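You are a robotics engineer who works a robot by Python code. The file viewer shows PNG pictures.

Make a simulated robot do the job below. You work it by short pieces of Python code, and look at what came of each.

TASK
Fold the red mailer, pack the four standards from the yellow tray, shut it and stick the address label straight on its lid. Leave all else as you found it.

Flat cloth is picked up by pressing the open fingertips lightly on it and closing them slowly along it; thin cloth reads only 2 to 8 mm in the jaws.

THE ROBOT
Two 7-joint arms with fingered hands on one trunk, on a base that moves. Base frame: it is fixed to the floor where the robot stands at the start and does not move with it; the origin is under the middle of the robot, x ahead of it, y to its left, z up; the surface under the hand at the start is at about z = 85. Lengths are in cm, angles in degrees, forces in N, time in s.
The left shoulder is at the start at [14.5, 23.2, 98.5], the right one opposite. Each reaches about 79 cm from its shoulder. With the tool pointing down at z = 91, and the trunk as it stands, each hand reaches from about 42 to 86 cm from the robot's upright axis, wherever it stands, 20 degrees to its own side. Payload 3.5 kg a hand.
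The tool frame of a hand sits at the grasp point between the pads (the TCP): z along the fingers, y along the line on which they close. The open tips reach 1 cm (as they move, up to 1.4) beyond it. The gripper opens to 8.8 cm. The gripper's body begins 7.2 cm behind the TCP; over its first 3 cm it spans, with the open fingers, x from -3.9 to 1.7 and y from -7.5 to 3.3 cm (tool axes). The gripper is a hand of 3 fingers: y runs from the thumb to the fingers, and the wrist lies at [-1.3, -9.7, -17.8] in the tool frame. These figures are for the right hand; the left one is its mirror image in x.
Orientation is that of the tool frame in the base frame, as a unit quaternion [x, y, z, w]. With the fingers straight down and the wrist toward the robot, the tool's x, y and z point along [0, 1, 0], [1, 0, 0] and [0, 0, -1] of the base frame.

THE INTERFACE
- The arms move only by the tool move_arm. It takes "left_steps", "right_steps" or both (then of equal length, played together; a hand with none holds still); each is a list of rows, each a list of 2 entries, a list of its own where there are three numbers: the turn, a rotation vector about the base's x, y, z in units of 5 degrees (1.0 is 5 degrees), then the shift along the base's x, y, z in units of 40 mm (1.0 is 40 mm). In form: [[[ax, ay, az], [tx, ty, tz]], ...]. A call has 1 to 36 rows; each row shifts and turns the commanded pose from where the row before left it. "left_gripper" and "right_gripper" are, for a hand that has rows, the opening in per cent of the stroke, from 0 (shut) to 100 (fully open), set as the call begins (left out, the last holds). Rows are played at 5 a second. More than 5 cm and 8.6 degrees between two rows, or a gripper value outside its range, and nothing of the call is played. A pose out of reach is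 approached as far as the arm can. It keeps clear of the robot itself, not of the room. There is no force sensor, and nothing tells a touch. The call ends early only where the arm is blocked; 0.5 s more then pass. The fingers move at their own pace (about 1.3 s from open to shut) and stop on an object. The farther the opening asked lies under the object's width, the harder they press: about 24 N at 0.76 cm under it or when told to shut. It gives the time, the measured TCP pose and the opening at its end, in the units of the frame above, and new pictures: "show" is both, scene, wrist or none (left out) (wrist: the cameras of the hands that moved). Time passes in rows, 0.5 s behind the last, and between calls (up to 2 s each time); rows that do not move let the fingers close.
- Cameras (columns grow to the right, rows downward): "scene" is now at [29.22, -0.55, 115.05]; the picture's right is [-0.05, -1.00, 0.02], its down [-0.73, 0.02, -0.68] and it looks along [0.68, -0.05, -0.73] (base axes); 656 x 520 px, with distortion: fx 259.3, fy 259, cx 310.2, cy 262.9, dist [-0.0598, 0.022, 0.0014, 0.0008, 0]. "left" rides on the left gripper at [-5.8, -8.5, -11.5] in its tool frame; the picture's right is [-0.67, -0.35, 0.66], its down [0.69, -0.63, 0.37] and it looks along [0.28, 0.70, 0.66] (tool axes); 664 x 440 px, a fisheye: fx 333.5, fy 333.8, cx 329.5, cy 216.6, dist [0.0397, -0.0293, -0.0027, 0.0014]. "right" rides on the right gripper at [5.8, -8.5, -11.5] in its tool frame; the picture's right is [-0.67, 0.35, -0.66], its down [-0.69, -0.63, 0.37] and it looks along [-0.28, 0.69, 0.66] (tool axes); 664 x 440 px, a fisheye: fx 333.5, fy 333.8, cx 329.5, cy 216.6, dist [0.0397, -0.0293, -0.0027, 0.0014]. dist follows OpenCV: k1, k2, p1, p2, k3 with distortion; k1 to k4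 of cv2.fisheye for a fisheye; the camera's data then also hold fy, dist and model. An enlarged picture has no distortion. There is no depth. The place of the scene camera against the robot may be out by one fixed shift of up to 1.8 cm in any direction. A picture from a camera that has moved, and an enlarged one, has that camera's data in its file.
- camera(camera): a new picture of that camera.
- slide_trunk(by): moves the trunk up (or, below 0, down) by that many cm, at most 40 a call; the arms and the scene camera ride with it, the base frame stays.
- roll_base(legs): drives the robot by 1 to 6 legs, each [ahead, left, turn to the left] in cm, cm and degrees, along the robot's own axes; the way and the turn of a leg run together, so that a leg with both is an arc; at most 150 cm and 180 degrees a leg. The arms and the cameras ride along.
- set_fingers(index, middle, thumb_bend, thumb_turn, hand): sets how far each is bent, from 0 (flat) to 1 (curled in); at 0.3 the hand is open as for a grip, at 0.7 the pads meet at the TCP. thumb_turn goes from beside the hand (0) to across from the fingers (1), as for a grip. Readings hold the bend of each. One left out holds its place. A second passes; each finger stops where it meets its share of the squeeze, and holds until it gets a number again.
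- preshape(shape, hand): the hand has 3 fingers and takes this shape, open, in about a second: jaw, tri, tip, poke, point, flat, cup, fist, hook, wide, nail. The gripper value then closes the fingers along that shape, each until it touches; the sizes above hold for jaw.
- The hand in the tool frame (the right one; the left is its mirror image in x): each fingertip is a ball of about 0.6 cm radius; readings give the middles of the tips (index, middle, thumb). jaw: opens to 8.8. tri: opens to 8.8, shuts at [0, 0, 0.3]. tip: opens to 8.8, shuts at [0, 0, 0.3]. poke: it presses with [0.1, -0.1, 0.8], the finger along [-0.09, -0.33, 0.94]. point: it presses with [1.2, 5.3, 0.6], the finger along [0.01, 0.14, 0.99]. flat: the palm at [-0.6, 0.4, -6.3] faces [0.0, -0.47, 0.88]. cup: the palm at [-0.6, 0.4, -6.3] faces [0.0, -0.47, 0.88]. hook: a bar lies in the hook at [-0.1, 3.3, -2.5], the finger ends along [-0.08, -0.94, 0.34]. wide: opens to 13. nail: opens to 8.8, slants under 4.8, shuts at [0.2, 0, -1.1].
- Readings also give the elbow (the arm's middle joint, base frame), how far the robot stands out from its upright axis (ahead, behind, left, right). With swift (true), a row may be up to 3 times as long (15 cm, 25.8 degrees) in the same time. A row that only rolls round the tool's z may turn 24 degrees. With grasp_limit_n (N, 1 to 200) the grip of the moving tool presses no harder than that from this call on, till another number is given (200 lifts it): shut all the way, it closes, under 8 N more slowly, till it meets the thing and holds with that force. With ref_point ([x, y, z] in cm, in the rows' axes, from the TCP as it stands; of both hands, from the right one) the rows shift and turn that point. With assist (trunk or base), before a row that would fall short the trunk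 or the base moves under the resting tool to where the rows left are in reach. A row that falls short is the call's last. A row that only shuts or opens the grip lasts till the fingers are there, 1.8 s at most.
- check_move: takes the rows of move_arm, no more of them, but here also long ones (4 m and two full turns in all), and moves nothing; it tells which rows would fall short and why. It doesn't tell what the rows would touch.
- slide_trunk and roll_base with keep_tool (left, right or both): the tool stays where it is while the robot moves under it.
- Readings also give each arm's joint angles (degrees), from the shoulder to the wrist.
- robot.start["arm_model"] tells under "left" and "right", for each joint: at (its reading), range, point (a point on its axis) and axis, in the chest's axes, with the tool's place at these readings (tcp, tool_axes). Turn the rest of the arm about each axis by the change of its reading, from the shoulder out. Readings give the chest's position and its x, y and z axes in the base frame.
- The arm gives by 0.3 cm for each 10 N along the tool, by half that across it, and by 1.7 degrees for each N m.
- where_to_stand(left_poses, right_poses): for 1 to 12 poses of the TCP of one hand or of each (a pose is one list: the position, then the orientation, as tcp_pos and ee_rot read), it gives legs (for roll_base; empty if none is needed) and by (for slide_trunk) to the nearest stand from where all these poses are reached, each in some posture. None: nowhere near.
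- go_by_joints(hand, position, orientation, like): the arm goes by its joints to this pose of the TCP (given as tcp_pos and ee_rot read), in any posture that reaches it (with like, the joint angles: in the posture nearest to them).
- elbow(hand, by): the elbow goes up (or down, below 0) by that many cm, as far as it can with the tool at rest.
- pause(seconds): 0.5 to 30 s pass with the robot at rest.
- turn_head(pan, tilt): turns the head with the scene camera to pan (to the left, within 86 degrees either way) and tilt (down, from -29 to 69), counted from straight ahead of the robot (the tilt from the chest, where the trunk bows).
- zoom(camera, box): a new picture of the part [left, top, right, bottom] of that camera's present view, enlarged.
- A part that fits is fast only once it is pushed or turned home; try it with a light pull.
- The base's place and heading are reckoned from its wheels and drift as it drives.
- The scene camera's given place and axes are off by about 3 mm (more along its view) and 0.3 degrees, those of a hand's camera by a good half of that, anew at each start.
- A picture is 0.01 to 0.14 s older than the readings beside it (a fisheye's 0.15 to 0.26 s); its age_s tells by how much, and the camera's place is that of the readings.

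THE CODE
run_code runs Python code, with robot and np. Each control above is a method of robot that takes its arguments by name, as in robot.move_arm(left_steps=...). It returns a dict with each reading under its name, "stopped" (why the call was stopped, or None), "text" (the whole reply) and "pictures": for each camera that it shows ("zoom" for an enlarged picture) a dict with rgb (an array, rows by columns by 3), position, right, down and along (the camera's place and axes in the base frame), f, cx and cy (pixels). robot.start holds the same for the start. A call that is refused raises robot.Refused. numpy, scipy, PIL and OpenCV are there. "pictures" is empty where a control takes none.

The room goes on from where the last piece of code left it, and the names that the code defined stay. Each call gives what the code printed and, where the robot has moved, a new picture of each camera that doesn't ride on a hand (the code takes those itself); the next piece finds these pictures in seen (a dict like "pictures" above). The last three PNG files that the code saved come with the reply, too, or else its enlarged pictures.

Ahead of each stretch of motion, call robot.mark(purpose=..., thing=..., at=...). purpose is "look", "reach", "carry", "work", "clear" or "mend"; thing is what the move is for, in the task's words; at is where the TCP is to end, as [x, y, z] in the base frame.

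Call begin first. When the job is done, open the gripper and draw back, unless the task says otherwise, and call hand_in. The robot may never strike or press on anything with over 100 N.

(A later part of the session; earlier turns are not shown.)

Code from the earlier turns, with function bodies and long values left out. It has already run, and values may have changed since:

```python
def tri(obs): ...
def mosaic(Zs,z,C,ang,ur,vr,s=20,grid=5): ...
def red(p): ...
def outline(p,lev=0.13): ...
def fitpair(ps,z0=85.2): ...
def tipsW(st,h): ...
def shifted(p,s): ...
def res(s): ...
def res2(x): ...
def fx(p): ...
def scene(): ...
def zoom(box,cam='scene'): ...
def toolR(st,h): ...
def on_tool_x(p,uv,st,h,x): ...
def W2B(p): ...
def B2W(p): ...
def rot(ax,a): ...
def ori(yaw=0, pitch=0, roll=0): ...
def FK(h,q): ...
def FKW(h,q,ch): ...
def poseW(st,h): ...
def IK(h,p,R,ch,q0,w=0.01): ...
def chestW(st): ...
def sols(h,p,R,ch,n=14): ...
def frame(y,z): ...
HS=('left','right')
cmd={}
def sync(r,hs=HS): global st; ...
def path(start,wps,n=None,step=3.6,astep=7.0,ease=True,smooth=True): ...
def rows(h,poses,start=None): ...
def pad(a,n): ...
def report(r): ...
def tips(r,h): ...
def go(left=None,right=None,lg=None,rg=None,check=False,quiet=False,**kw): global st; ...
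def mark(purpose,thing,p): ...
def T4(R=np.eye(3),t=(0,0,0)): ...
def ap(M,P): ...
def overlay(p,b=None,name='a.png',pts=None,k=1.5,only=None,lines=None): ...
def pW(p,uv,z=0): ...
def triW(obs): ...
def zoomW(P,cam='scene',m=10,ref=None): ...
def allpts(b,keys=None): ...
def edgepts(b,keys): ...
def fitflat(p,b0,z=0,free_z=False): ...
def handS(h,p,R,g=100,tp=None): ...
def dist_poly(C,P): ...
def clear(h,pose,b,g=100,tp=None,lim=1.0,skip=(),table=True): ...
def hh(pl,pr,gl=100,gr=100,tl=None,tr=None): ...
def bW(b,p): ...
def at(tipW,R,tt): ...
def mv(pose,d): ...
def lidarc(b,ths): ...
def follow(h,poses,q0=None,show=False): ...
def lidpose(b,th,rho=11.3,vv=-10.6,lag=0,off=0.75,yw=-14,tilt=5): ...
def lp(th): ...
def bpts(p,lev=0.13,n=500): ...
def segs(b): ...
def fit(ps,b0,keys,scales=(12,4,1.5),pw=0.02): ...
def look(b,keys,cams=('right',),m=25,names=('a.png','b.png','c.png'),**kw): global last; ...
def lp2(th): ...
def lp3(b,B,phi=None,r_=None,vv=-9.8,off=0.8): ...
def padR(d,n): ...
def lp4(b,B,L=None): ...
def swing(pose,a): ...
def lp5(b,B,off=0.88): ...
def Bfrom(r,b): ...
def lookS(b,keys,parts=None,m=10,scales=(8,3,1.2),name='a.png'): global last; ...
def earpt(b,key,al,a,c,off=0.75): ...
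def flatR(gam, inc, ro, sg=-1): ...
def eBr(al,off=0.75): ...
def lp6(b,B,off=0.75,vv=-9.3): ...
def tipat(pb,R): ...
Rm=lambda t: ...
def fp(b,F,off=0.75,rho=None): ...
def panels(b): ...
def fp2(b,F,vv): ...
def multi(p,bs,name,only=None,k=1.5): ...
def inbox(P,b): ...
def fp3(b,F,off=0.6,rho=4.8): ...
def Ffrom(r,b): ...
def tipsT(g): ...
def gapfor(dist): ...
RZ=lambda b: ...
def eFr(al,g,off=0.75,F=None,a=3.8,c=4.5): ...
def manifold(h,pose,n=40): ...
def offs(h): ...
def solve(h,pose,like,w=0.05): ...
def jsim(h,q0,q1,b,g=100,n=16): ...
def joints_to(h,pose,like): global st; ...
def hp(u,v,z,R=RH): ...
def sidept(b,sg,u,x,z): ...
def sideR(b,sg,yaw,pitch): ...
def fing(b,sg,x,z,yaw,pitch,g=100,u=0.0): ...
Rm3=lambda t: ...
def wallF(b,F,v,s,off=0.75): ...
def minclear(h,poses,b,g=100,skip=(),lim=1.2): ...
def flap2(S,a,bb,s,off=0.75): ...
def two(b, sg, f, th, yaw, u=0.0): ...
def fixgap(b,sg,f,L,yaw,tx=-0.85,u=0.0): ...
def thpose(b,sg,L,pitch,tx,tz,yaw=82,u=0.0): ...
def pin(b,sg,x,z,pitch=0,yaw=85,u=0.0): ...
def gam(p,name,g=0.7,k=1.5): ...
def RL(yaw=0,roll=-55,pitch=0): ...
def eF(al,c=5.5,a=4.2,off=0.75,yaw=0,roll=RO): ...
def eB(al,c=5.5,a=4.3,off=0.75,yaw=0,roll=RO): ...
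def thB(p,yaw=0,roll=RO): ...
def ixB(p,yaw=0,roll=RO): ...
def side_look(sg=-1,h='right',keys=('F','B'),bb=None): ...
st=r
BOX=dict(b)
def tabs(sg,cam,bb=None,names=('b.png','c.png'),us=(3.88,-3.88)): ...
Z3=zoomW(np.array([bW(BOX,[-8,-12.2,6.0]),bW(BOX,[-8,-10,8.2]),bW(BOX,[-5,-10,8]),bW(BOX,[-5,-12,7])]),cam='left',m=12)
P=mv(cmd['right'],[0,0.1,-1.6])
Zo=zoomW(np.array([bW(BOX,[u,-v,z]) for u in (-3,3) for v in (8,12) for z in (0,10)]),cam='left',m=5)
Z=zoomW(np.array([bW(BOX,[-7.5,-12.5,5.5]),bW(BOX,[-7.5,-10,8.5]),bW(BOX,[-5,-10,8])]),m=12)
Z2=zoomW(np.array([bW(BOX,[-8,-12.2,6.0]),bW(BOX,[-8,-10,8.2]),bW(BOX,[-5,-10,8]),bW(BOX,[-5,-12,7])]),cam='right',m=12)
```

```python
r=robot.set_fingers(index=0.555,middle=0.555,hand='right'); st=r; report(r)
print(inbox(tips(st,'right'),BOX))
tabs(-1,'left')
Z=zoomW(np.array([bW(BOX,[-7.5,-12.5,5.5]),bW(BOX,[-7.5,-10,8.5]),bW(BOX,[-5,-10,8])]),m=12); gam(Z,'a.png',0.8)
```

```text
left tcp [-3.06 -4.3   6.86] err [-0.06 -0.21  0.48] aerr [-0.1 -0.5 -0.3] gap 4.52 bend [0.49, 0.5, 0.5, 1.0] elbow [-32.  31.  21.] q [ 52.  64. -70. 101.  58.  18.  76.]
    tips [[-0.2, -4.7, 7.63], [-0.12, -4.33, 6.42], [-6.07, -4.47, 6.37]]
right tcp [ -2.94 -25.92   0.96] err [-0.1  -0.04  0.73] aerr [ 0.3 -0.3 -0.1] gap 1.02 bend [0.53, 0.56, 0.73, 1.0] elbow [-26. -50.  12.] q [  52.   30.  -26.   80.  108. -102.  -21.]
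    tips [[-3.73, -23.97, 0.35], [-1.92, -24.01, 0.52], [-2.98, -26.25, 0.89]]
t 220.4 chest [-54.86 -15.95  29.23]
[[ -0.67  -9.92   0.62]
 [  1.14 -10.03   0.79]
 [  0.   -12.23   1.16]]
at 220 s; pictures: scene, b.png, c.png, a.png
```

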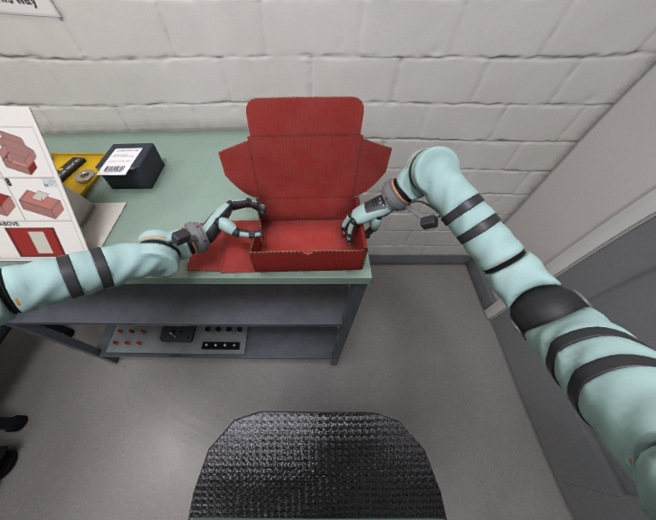

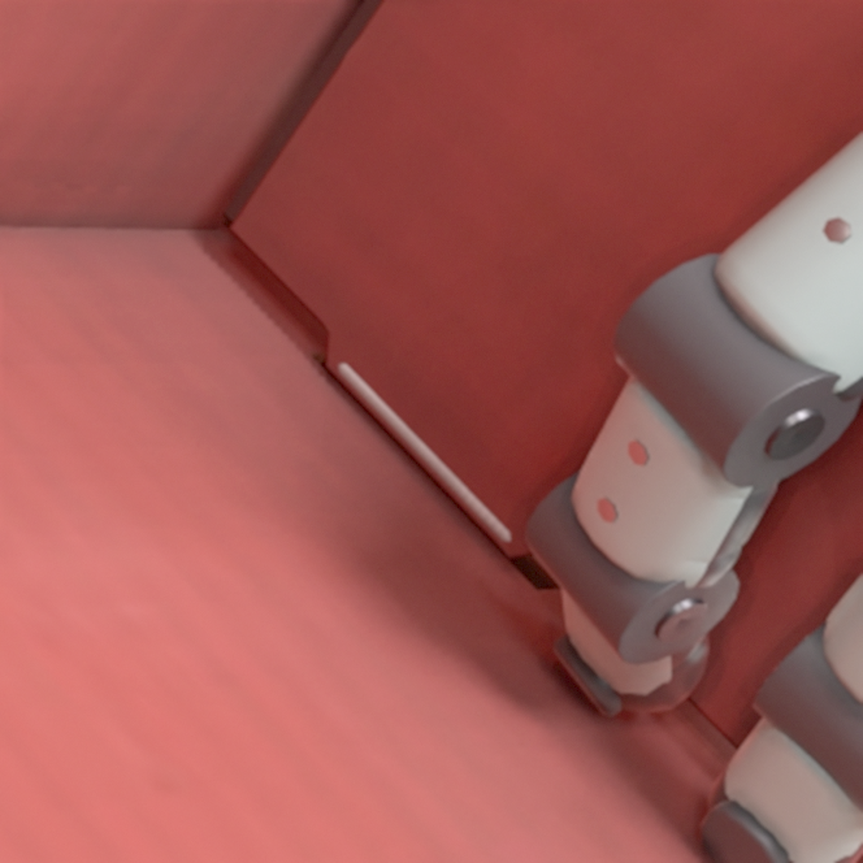

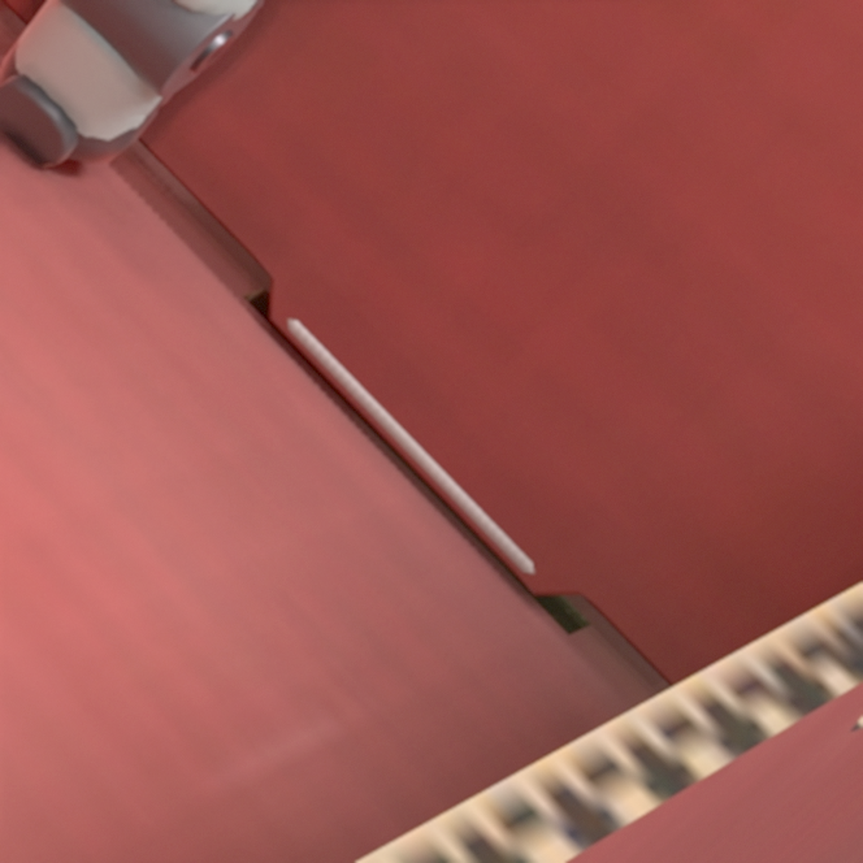

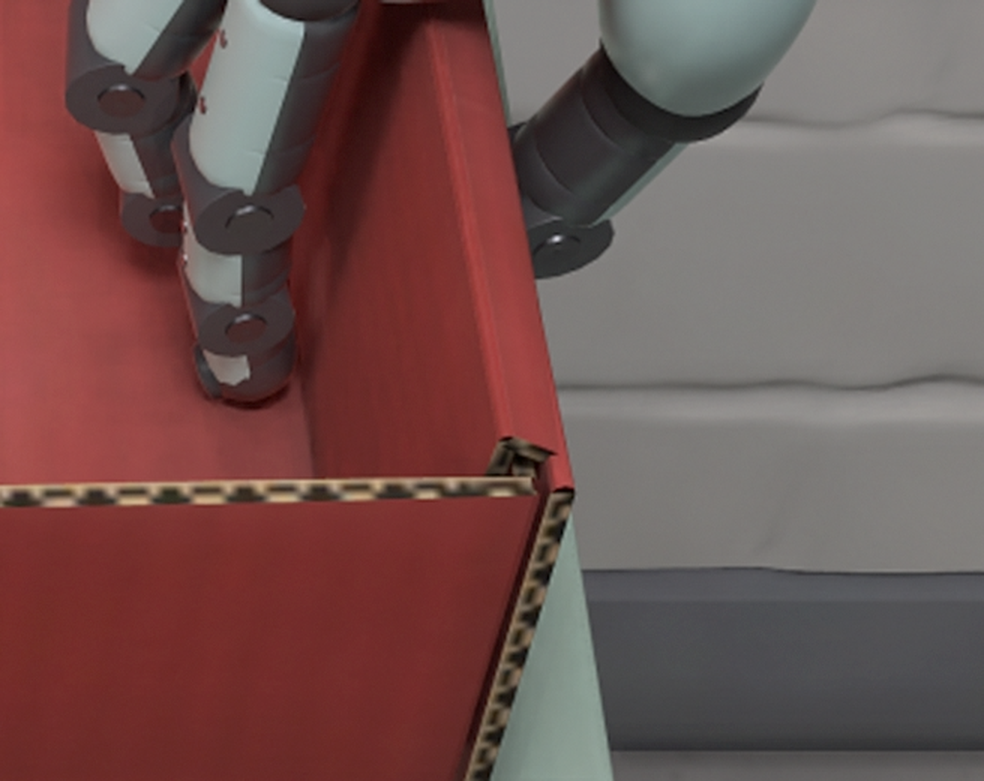

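```python
pr=poseW(st,'right'); P=(pr[0]+[0,0.15,0.9],cmd['right'][1])
mark('work','right inner wall of the red mailer',P[0])
r=go(right=path(cmd['right'],[P],n=2)+[P]*2,rg=0,grasp_limit_n=12)
print(inbox(tips(st,'right'),BOX))
tabs(-1,'left')
b=lookS(dict(BOX,ar=62,br=118),['u','v','yaw','F','B','L'],name='a.png')
```

```text
left tcp [-3.06 -4.23  6.73] err [-0.06 -0.13  0.35] aerr [-0.2 -0.5 -0.1] gap 4.68 bend [0.49, 0.48, 0.48, 1.0] elbow [-32.  31.  21.] q [ 52.  65. -69. 101.  58.  18.  76.]
    tips [[-0.2, -4.61, 7.5], [0.02, -4.4, 6.24], [-6.08, -4.48, 6.2]]
right tcp [ -3.1  -25.61   1.92] err [-0.16  0.15  0.06] aerr [-0.2  0.1 -0.1] gap 0.6 bend [0.62, 0.64, 0.73, 1.0] elbow [-26. -50.  13.] q [  53.   31.  -27.   82.  109. -103.  -19.]
    tips [[-3.58, -24.37, 1.4], [-2.17, -24.31, 1.55], [-3.14, -25.9, 1.82]]
t 221.7 chest [-54.65 -15.82  29.22]
[[ -0.53 -10.33   1.67]
 [  0.88 -10.32   1.82]
 [ -0.15 -11.87   2.09]]
fit {'u': -3.21, 'v': -13.8, 'yaw': 3.66, 'F': 90.77, 'B': 88.44, 'L': -2.48} med px 2.58
at 222 s; pictures: scene, b.png, c.png, a.png
```

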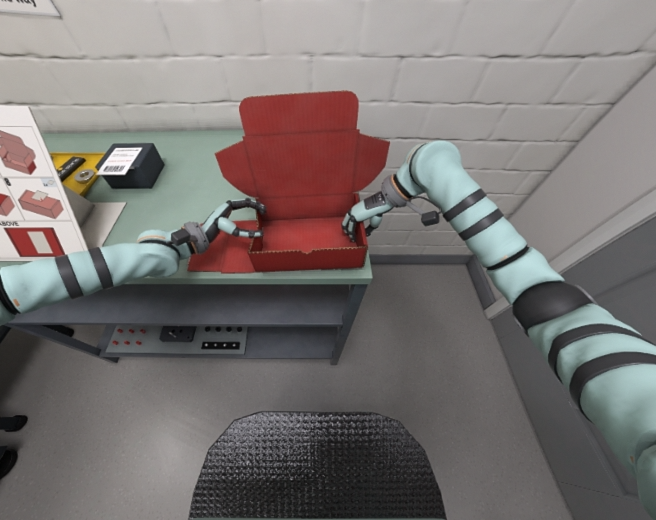

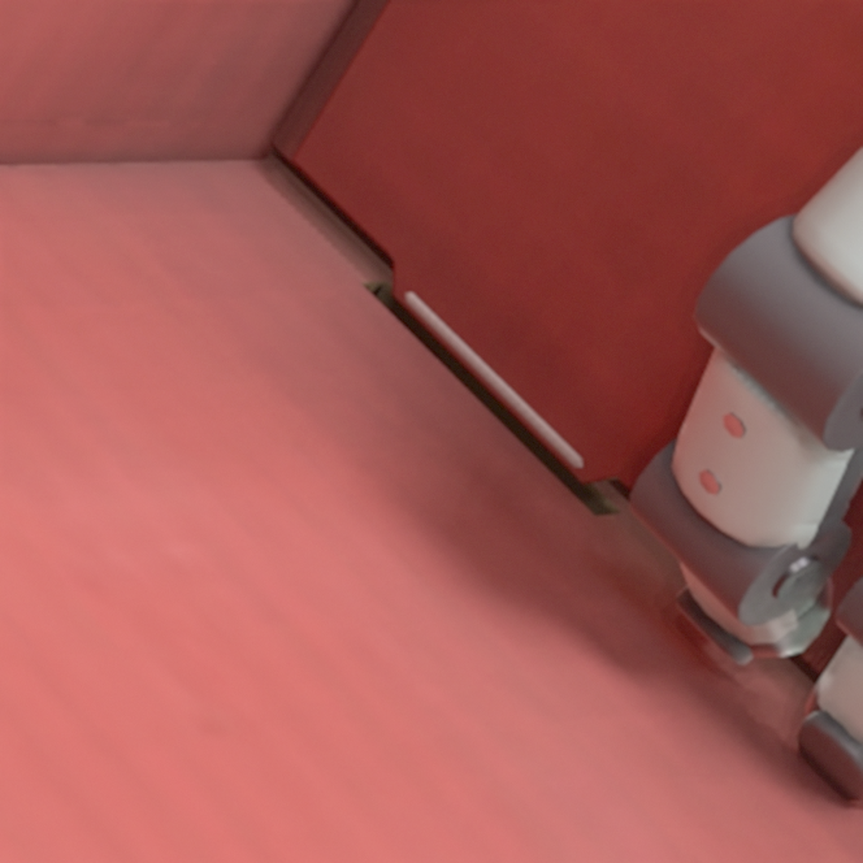

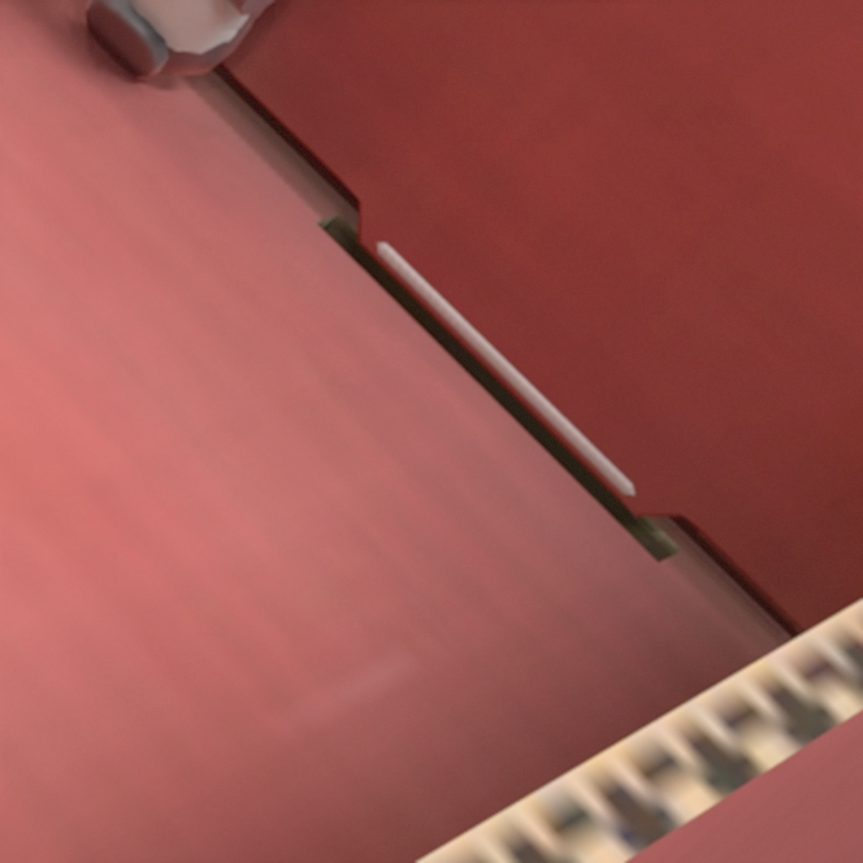

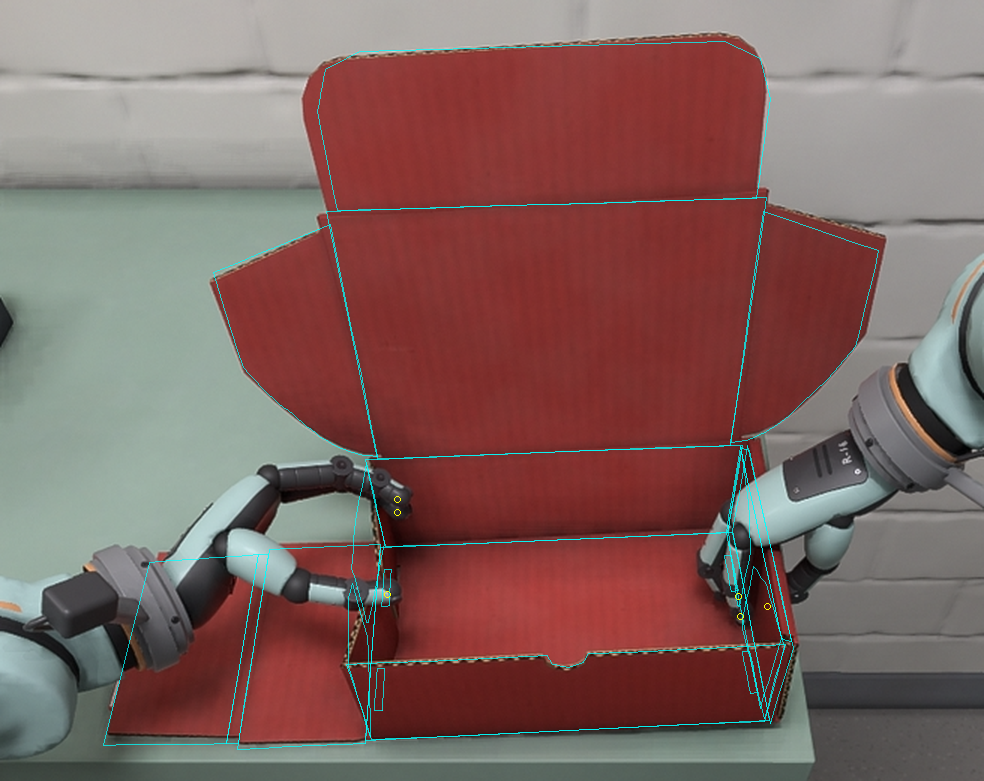

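```python
BOX=dict(BOX,u=-3.45,v=-13.75,yaw=2.0,F=90,B=88,L=0.5,ar=63,br=117,eFl=95,eBl=100)
T0=tipsT(0)*[-1,1,1]; tf0=T0[:2].mean(0)
def topP(b,sg,u,x,z,pitch=16,yaw=90,h='left'):
    # hand comes from inside the box, heading outward
    R=RZ(b)@ori(sg*yaw,pitch); return at(sidept(b,sg,u,x,z),R,tf0 if h=='left' else tf0*[-1,1,1])
Pt=topP(BOX,-1,-4.6,0.55,9.6,yaw=85)
W=[mv(cmd['left'],[0,0,2.2]),(bW(BOX,[-2.0,6,11.5]),RL(-22,-52,4)),(bW(BOX,[-4.2,-4,12]),RL(-60,-24,0)),Pt]
PW=path(cmd['left'],W,step=3.0,astep=8.2)
print(len(PW),minclear('left',PW[1:],BOX,0),min(hh(P,poseW(st,'right'),0,0)[0] for P in PW))
for q,e in follow('left',PW)[::2]: print(q.round(),round(e,2))
PR=path(cmd['right'],[mv(cmd['right'],[0.1,0,-0.95])],n=2)
go(left=PW,right=PR,check=True)
```

```text
16 {} 1.5
[ 53.  66. -68. 103.  60.  16.  76.] 0.0
[ 75.  71. -88. 106.  51.  13.  91.] 0.01
[ 101.   67. -113.  107.   43.   12.  103.] 0.01
[ 114.   58. -125.  103.   33.   19.  107.] 0.0
[ 122.   46. -131.   98.   26.   26.  109.] 0.0
[ 128.   35. -135.   91.   18.   33.  109.] 0.0
[ 124.   36. -126.   93.   16.   23.   99.] 0.0
[ 117.   36. -118.   94.   11.   16.   89.] 0.0
16 rows: every row is in reach
left fingertips at the last pose, as now bent (base frame): [[31.5, -26.4, 95.7], [32.8, -26.9, 95.6], [33.6, -21.1, 94.1]]
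right fingertips at the last pose, as now bent (base frame): [[37.0, -25.7, 86.0], [38.3, -26.2, 86.2], [36.8, -27.4, 86.4]]
at 222 s; pictures: scene
```

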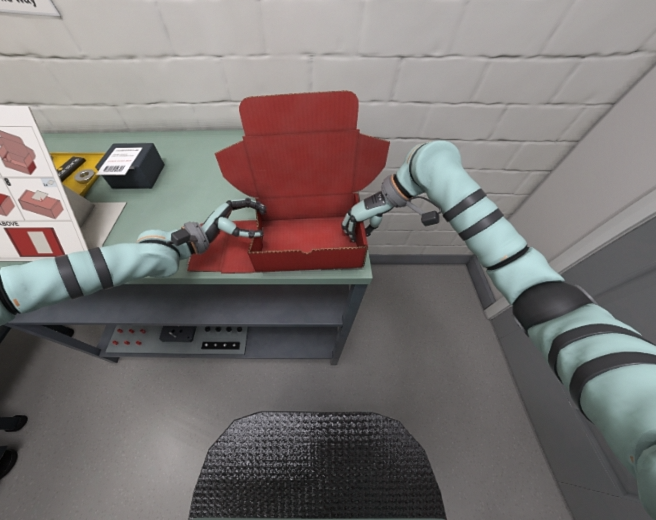

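```python
W=[(cmd['left'][0]+[0,0,2.2],RL(0,-70,7)),(bW(BOX,[-1.0,9,11.0]),RL(-3,-42,2)),(bW(BOX,[-2.8,3,12]),RL(-35,-25,0)),(bW(BOX,[-4.4,-5,12]),RL(-66,-17,0)),Pt]
PW=path(cmd['left'],W,step=3.0,astep=8.3)
print(len(PW),minclear('left',PW[1:],BOX,0),[hh(P,poseW(st,'right'),0,0) for P in PW[-3:]])
for q,e in follow('left',PW): print(q.round(),round(e,2),FKW('left',q,chestW(st))[2][3].round())
```

```text
18 {} [(np.float64(1.9), 'midtip', 'palm'), (np.float64(1.5), 'mid', 'palm'), (np.float64(1.5), 'mid', 'palm')]
[ 47.  65. -58. 105.  63.   5.  75.] 0.01 [-34.  32.  19.]
[ 44.  64. -49. 110.  60. -12.  84.] 0.01 [-35.  32.  19.]
[ 47.  66. -49. 113.  60. -24.  89.] 0.0 [-34.  32.  20.]
[ 51.  67. -50. 116.  62. -35.  94.] 0.0 [-33.  32.  22.]
[ 57.  67. -52. 118.  66. -46.  97.] 0.0 [-32.  32.  24.]
[ 61.  67. -55. 116.  74. -45.  85.] 0.0 [-31.  31.  25.]
[ 65.  65. -57. 114.  82. -47.  75.] 0.0 [-29.  30.  25.]
[ 68.  63. -58. 112.  89. -51.  66.] 0.0 [-28.  29.  26.]
[ 72.  59. -59. 109.  95. -55.  59.] 0.0 [-26.  27.  26.]
[ 74.  56. -60. 106. 100. -59.  52.] 0.0 [-25.  26.  26.]
[ 76.  52. -60. 103. 104. -61.  44.] 0.0 [-24.  24.  26.]
[ 77.  47. -60.  99. 107. -64.  37.] 0.0 [-23.  22.  26.]
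[ 79.  43. -60.  95. 111. -67.  30.] 0.0 [-21.  19.  25.]
[ 80.  39. -60.  91. 114. -70.  23.] 0.0 [-21.  17.  25.]
[ 78.  37. -58.  93. 109. -66.  17.] 0.0 [-21.  17.  24.]
[ 75.  35. -57.  93. 105. -63.  10.] 0.0 [-21.  16.  22.]
[ 73.  33. -55.  93. 102. -60.   1.] 0.0 [-21.  16.  21.]
[ 71.  32. -55.  93. 101. -58.  -3.] 0.0 [-22.  15.  20.]
at 222 s; pictures: none, as the robot has not moved
```

```python
mark('reach','top of the right inner wall',Pt[0])
r=go(left=PW,right=PR,lg=0)
b=lookS(dict(BOX,eFl=88,eBl=88),['u','v','yaw','F','B','L'],name='a.png')
for h in HS:
    t=inbox(tips(st,h),b); print(h,np.c_[t[:,0],11.48+t[:,1],t[:,2]].round(2).tolist())
overlay(robot.camera(camera='left')['pictures']['left'],b,'b.png',np.vstack([tips(st,'left'),tips(st,'right')]))
overlay(robot.camera(camera='right')['pictures']['right'],b,'c.png',np.vstack([tips(st,'left'),tips(st,'right')]))
```

```text
left tcp [ -7.92 -24.26   9.65] err [ 0.04 -0.08  0.18] aerr [ 0.3 -0.2  0. ] gap 4.62 bend [0.49, 0.49, 0.49, 1.0] elbow [-22.  15.  19.] q [ 69.  30. -52.  94.  99. -62.  -2.]
    tips [[-8.0, -27.2, 10.18], [-6.67, -27.0, 10.13], [-8.26, -21.4, 8.56]]
right tcp [ -2.81 -25.81   0.99] err [ 0.03 -0.04  0.08] aerr [ 0.1  0.2 -0.2] gap 0.64 bend [0.62, 0.63, 0.73, 1.0] elbow [-26. -50.  12.] q [  53.   30.  -27.   81.  108. -102.  -20.]
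    tips [[-3.46, -24.63, 0.49], [-1.76, -24.48, 0.68], [-2.7, -26.15, 0.85]]
t 226.5 chest [-54.42 -15.93  29.37]
fit {'u': -3.4, 'v': -14.12, 'yaw': 2.47, 'F': 90.19, 'B': 87.03, 'L': 2.06} med px 1.18
left [[-5.16, -1.39, 10.45], [-3.82, -1.25, 10.4], [-5.17, 4.41, 8.83]]
right [[-0.51, 0.98, 0.76], [1.19, 1.06, 0.95], [0.18, -0.57, 1.12]]
at 230 s; pictures: scene, a.png, b.png, c.png
```

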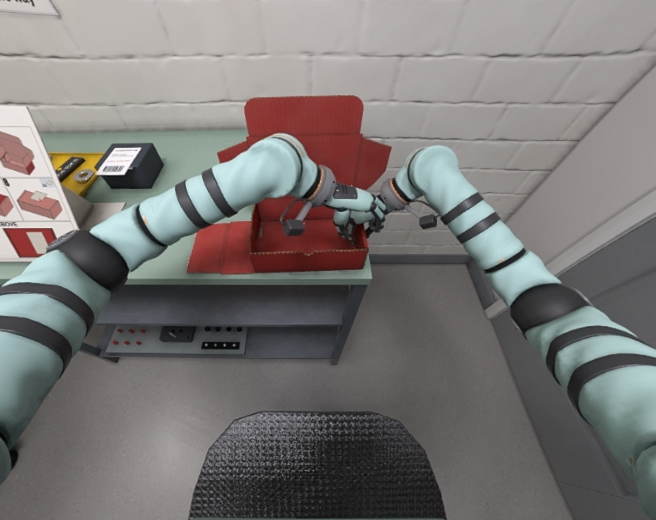

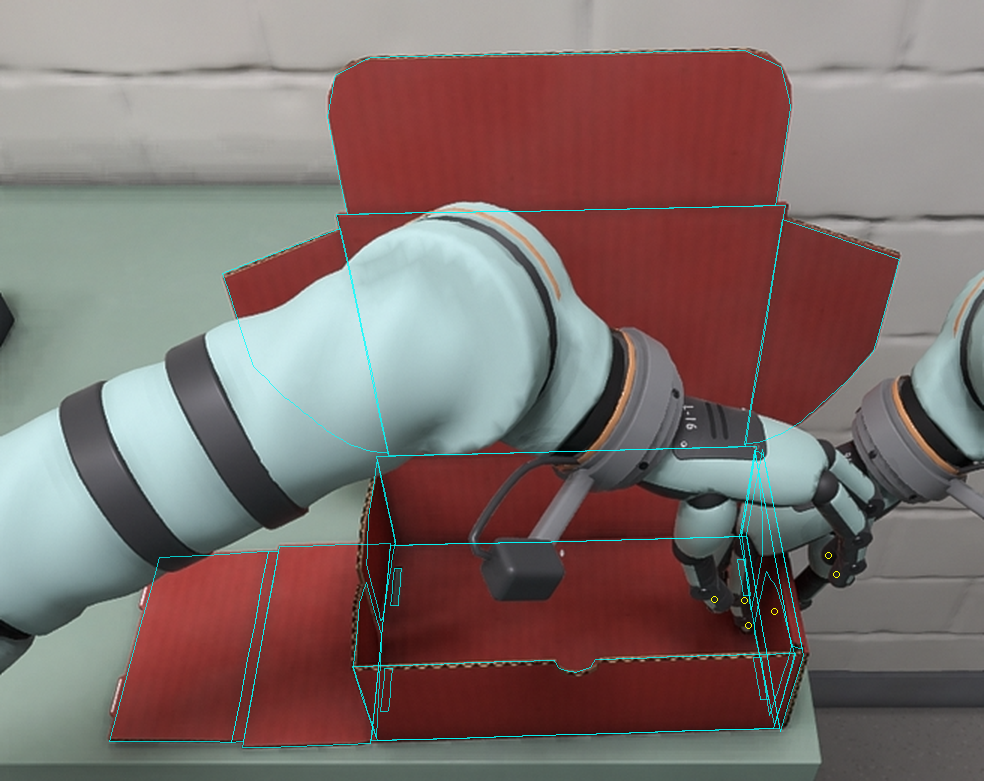

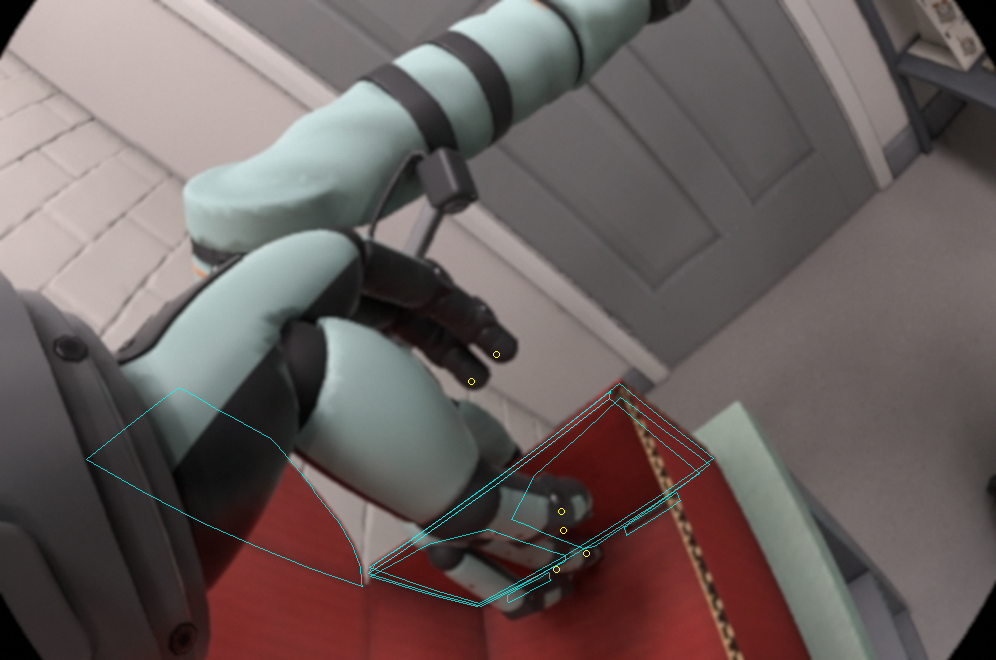

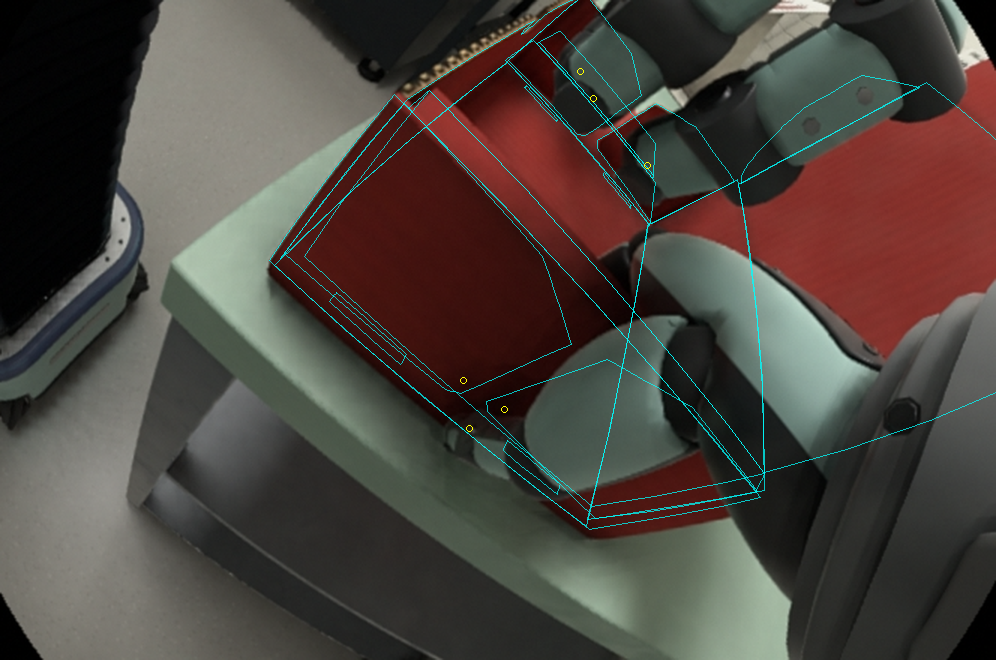

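```python
BOX=dict(b,v=-14.17)
T6=tipsT(60)*[-1,1,1]; tf6=T6[:2].mean(0); print(tf6)
def topP(b,sg,u,x,z,pitch=6,yaw=90,h='left',t=None):
    t=tf6 if t is None else t
    R=RZ(b)@ori(sg*yaw,pitch); return at(sidept(b,sg,u,x,z),R,t if h=='left' else t*[-1,1,1])
Pt=topP(BOX,-1,-4.6,0.55,8.35,yaw=88)
W=[topP(BOX,-1,-4.6,0.3,9.6,pitch=9,yaw=87),Pt]
PW=path(cmd['left'],W,step=1.2); print(len(PW),[hh(P,poseW(st,'right'),60,0) for P in PW])
r=go(left=PW,lg=60)
for h in HS:
    t=inbox(tips(st,h),BOX); print(h,np.c_[t[:,0],11.48+t[:,1],t[:,2]].round(2).tolist())
Q=np.array([bW(BOX,[u,v,z]) for u in (-7.5,-3) for v in (-12,-10) for z in (6.5,9.5)])
gam(zoomW(Q,m=8),'a.png',0.8); gam(zoomW(Q,cam='right',m=8),'b.png',0.8,1.2); gam(zoomW(Q,cam='left',m=8),'c.png',0.8,1.2)
```

```text
[0.21 3.26 0.33]
4 [(np.float64(1.5), 'midtip', 'palm'), (np.float64(1.6), 'midtip', 'palm'), (np.float64(1.7), 'mid', 'palm'), (np.float64(1.6), 'mid', 'palm')]
left tcp [ -8.02 -22.12   8.33] err [-0.03 -0.09  0.26] aerr [ 0.  -0.2 -0.1] gap 5.19 bend [0.47, 0.47, 0.46, 1.0] elbow [-21.  15.  21.] q [ 73.  31. -56.  92. 104. -70.  -0.]
    tips [[-8.27, -25.37, 8.44], [-6.88, -25.28, 8.37], [-8.25, -18.92, 7.73]]
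right tcp [ -2.8  -25.8    0.98] err [ 0.04 -0.04  0.07] aerr [ 0.1  0.2 -0.2] gap 0.64 bend [0.62, 0.63, 0.73, 1.0] elbow [-26. -50.  12.] q [  53.   30.  -27.   81.  108. -102.  -20.]
    tips [[-3.45, -24.62, 0.48], [-1.75, -24.48, 0.67], [-2.69, -26.14, 0.84]]
t 233.4 chest [-54.4  -15.94  29.37]
left [[-5.35, 0.5, 8.71], [-3.96, 0.53, 8.64], [-5.05, 6.94, 8.0]]
right [[-0.5, 1.04, 0.75], [1.2, 1.11, 0.94], [0.19, -0.51, 1.11]]
at 233 s; pictures: scene, a.png, b.png, c.png
```

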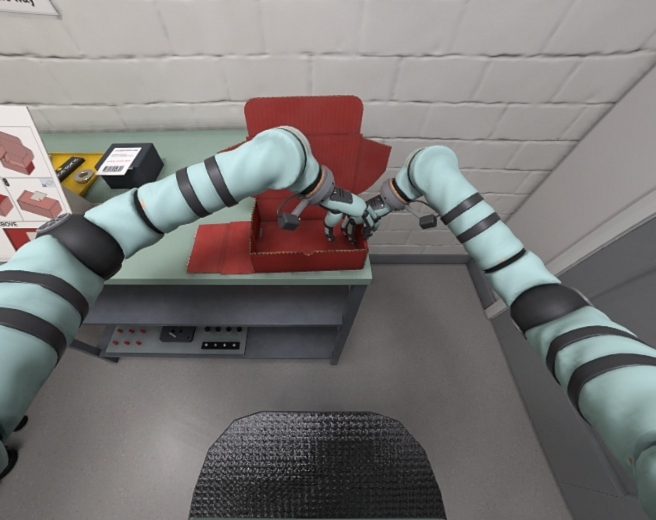

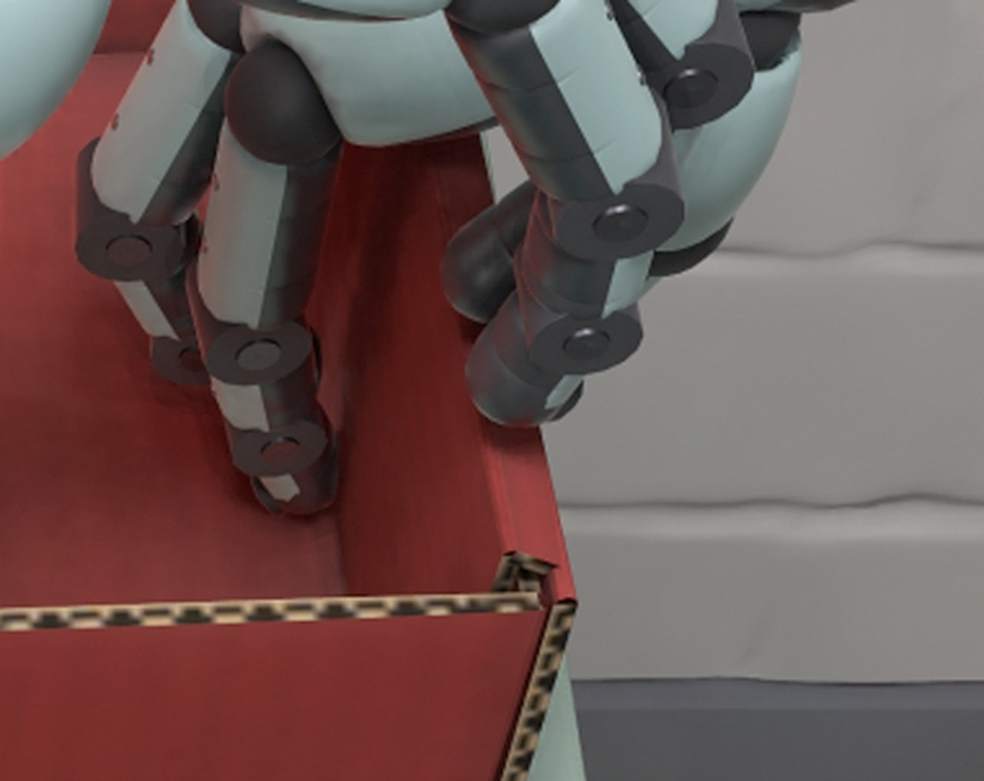

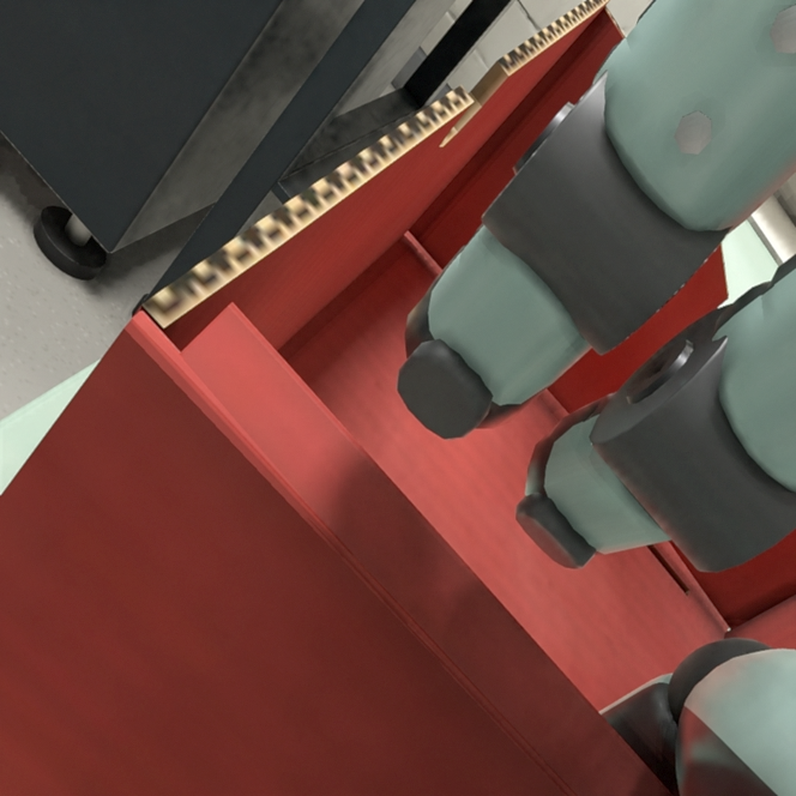

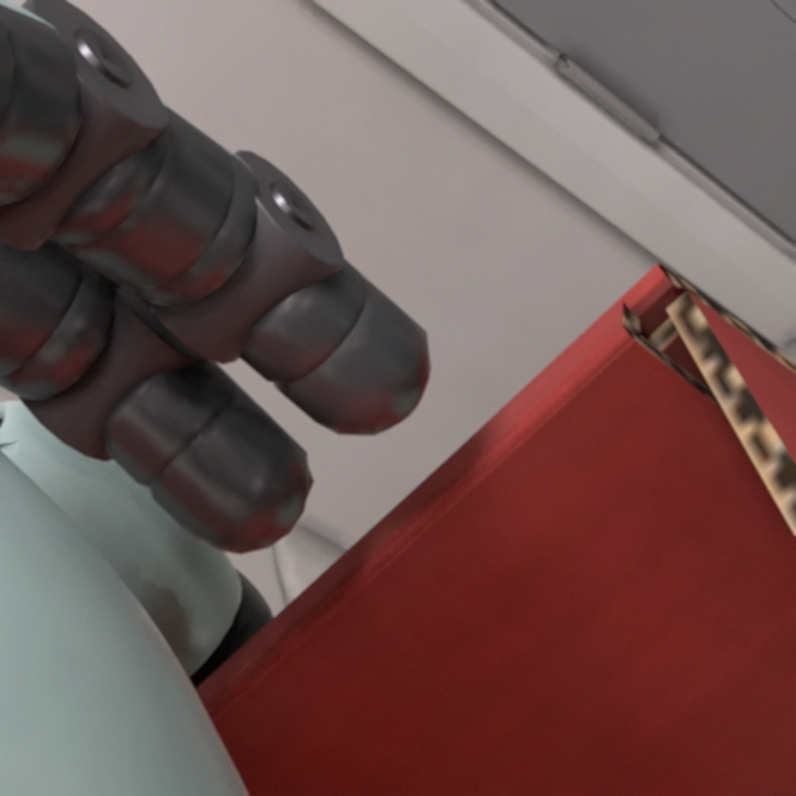

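```python
Pp=topP(BOX,-1,-4.6,0.65,6.3,yaw=88)
mark('work','top of the right inner wall',Pp[0])
r=go(left=path(cmd['left'],[Pp],n=5))
for h in HS:
    t=inbox(tips(st,h),BOX); print(h,np.c_[t[:,0],11.48+t[:,1],t[:,2]].round(2).tolist())
Q=np.array([bW(BOX,[u,v,z]) for u in (-7.5,-3) for v in (-12,-10) for z in (6.5,9.5)])
gam(zoomW(Q,m=8),'a.png',0.8); gam(zoomW(Q,cam='right',m=8),'b.png',0.8,1.2); tabs(-1,'left',names=('c.png',),us=(-3.88,))
```

```text
left tcp [ -8.01 -22.36   7.18] err [-0.02 -0.42  1.16] aerr [-1.5 -0.3 -0.1] gap 5.44 bend [0.45, 0.44, 0.46, 1.0] elbow [-21.  15.  20.] q [ 71.  31. -55.  91. 102. -68.  -3.]
    tips [[-8.25, -25.82, 7.26], [-6.71, -25.73, 7.35], [-8.24, -19.17, 6.5]]
right tcp [ -2.85 -25.8    0.94] err [-0.02 -0.04  0.03] aerr [ 0.1  0.1 -0.2] gap 0.63 bend [0.62, 0.63, 0.73, 1.0] elbow [-26. -49.  12.] q [  53.   30.  -27.   80.  108. -102.  -21.]
    tips [[-3.5, -24.62, 0.44], [-1.86, -24.41, 0.66], [-2.75, -26.15, 0.8]]
t 234.9 chest [-54.67 -15.95  29.26]
left [[-5.35, 0.05, 7.53], [-3.81, 0.07, 7.62], [-5.05, 6.69, 6.77]]
right [[-0.55, 1.04, 0.71], [1.1, 1.18, 0.93], [0.13, -0.52, 1.07]]
at 235 s; pictures: scene, a.png, b.png, c.png
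```

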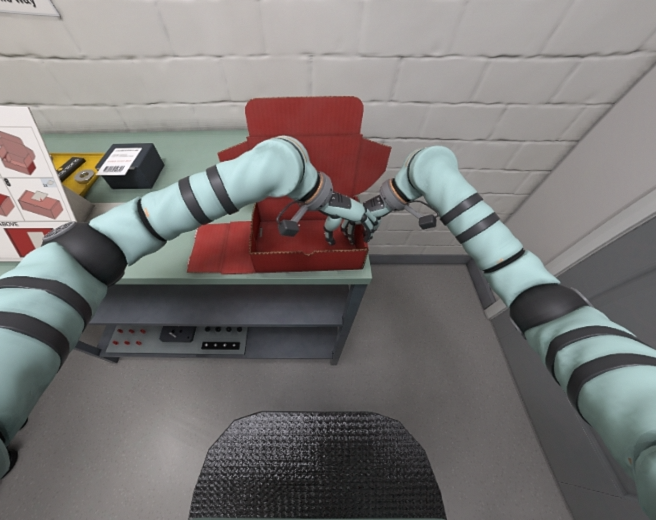

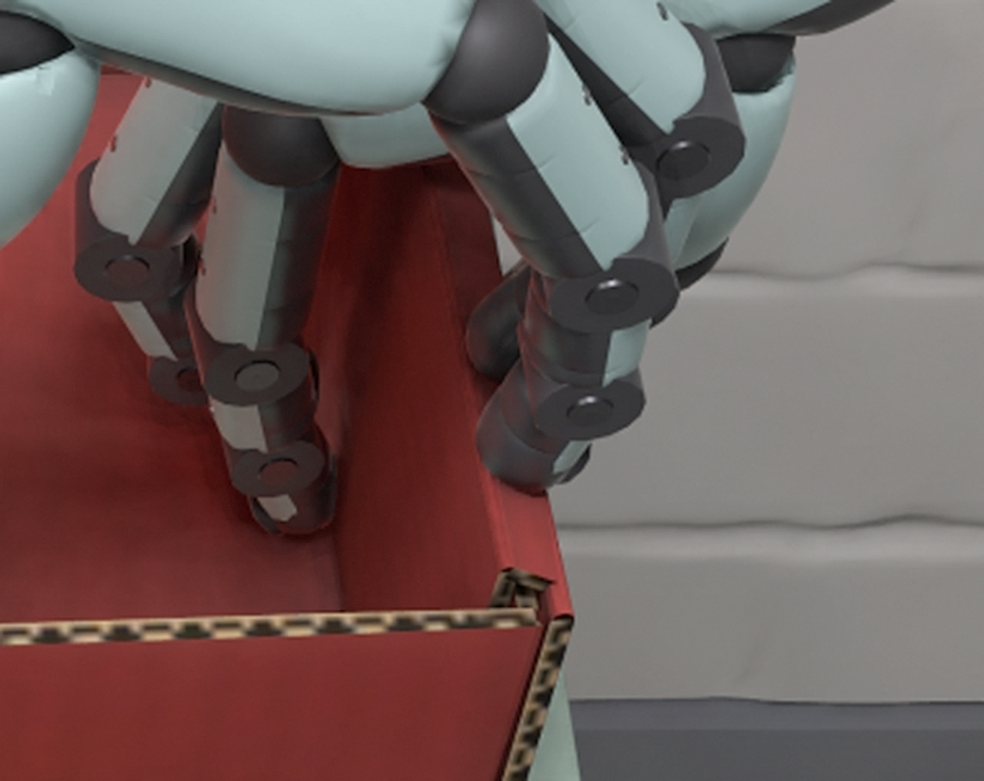

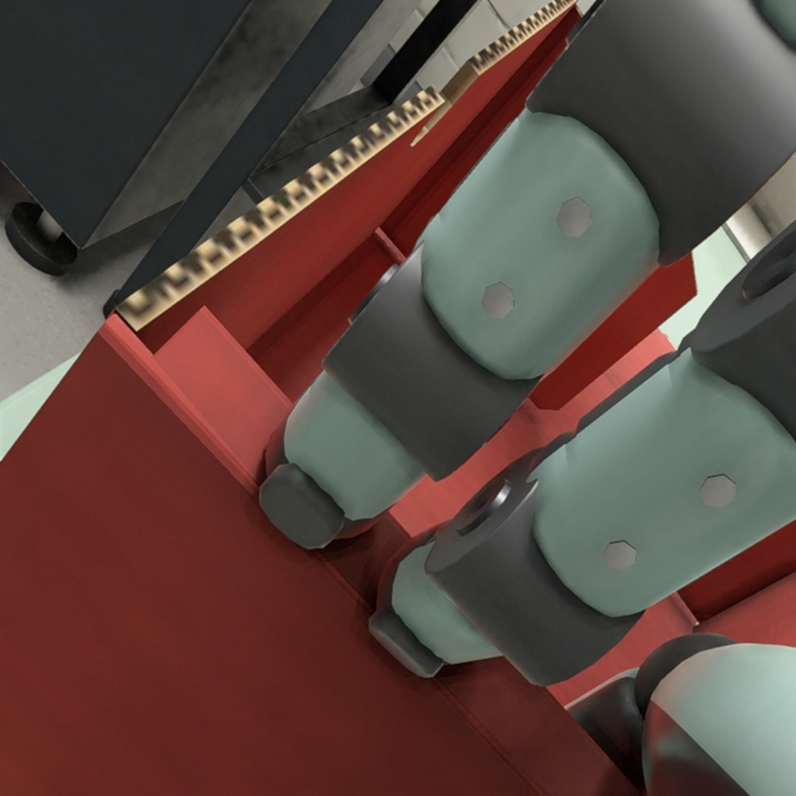

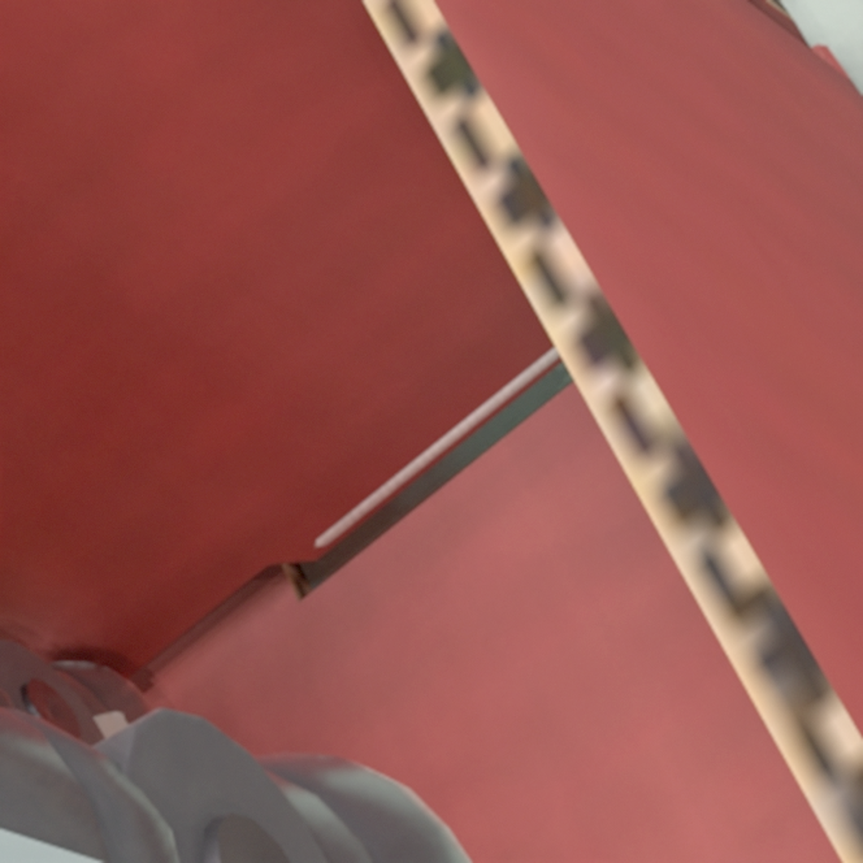

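```python
W=[topP(BOX,-1,-4.7,0.45,7.9,pitch=5,yaw=88),topP(BOX,-1,-4.7,0.8,8.3,pitch=3,yaw=88),topP(BOX,-1,-4.7,0.85,7.8,pitch=3,yaw=88),topP(BOX,-1,-4.7,1.0,7.3,pitch=3,yaw=88),topP(BOX,-1,-4.7,1.15,6.8,pitch=3,yaw=88),topP(BOX,-1,-4.7,1.3,6.3,pitch=3,yaw=88)]
print([hh(P,poseW(st,'right'),60,0)[0] for P in W])
r=go(left=W)
for h in HS:
    t=inbox(tips(st,h),BOX); print(h,np.c_[t[:,0],11.48+t[:,1],t[:,2]].round(2).tolist())
gam(zoomW(Q,m=8),'a.png',0.8); gam(zoomW(Q,cam='right',m=8),'b.png',0.8,1.2); tabs(-1,'left',names=('c.png',),us=(-3.88,))
```

```text
[np.float64(1.6), np.float64(1.7), np.float64(1.6), np.float64(1.6), np.float64(1.6), np.float64(1.5)]
left tcp [ -8.29 -21.47   7.5 ] err [-0.17 -0.17  1.31] aerr [-2.2  0.  -0.1] gap 5.33 bend [0.43, 0.46, 0.46, 1.0] elbow [-21.  15.  20.] q [ 73.  32. -56.  91. 104. -70.  -1.]
    tips [[-8.47, -25.16, 7.51], [-7.14, -24.6, 7.54], [-8.52, -18.25, 6.95]]
right tcp [ -2.91 -25.63   0.8 ] err [-0.07  0.13 -0.11] aerr [-0.   0.1 -0.2] gap 0.68 bend [0.62, 0.63, 0.73, 1.0] elbow [-26. -49.  12.] q [  53.   30.  -27.   80.  108. -102.  -21.]
    tips [[-3.55, -24.45, 0.3], [-1.91, -24.23, 0.52], [-2.8, -25.97, 0.66]]
t 236.6 chest [-54.64 -15.9   29.27]
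left [[-5.54, 0.72, 7.78], [-4.19, 1.22, 7.81], [-5.29, 7.62, 7.22]]
right [[-0.59, 1.22, 0.57], [1.05, 1.37, 0.79], [0.09, -0.33, 0.93]]
at 237 s; pictures: scene, a.png, b.png, c.png
```

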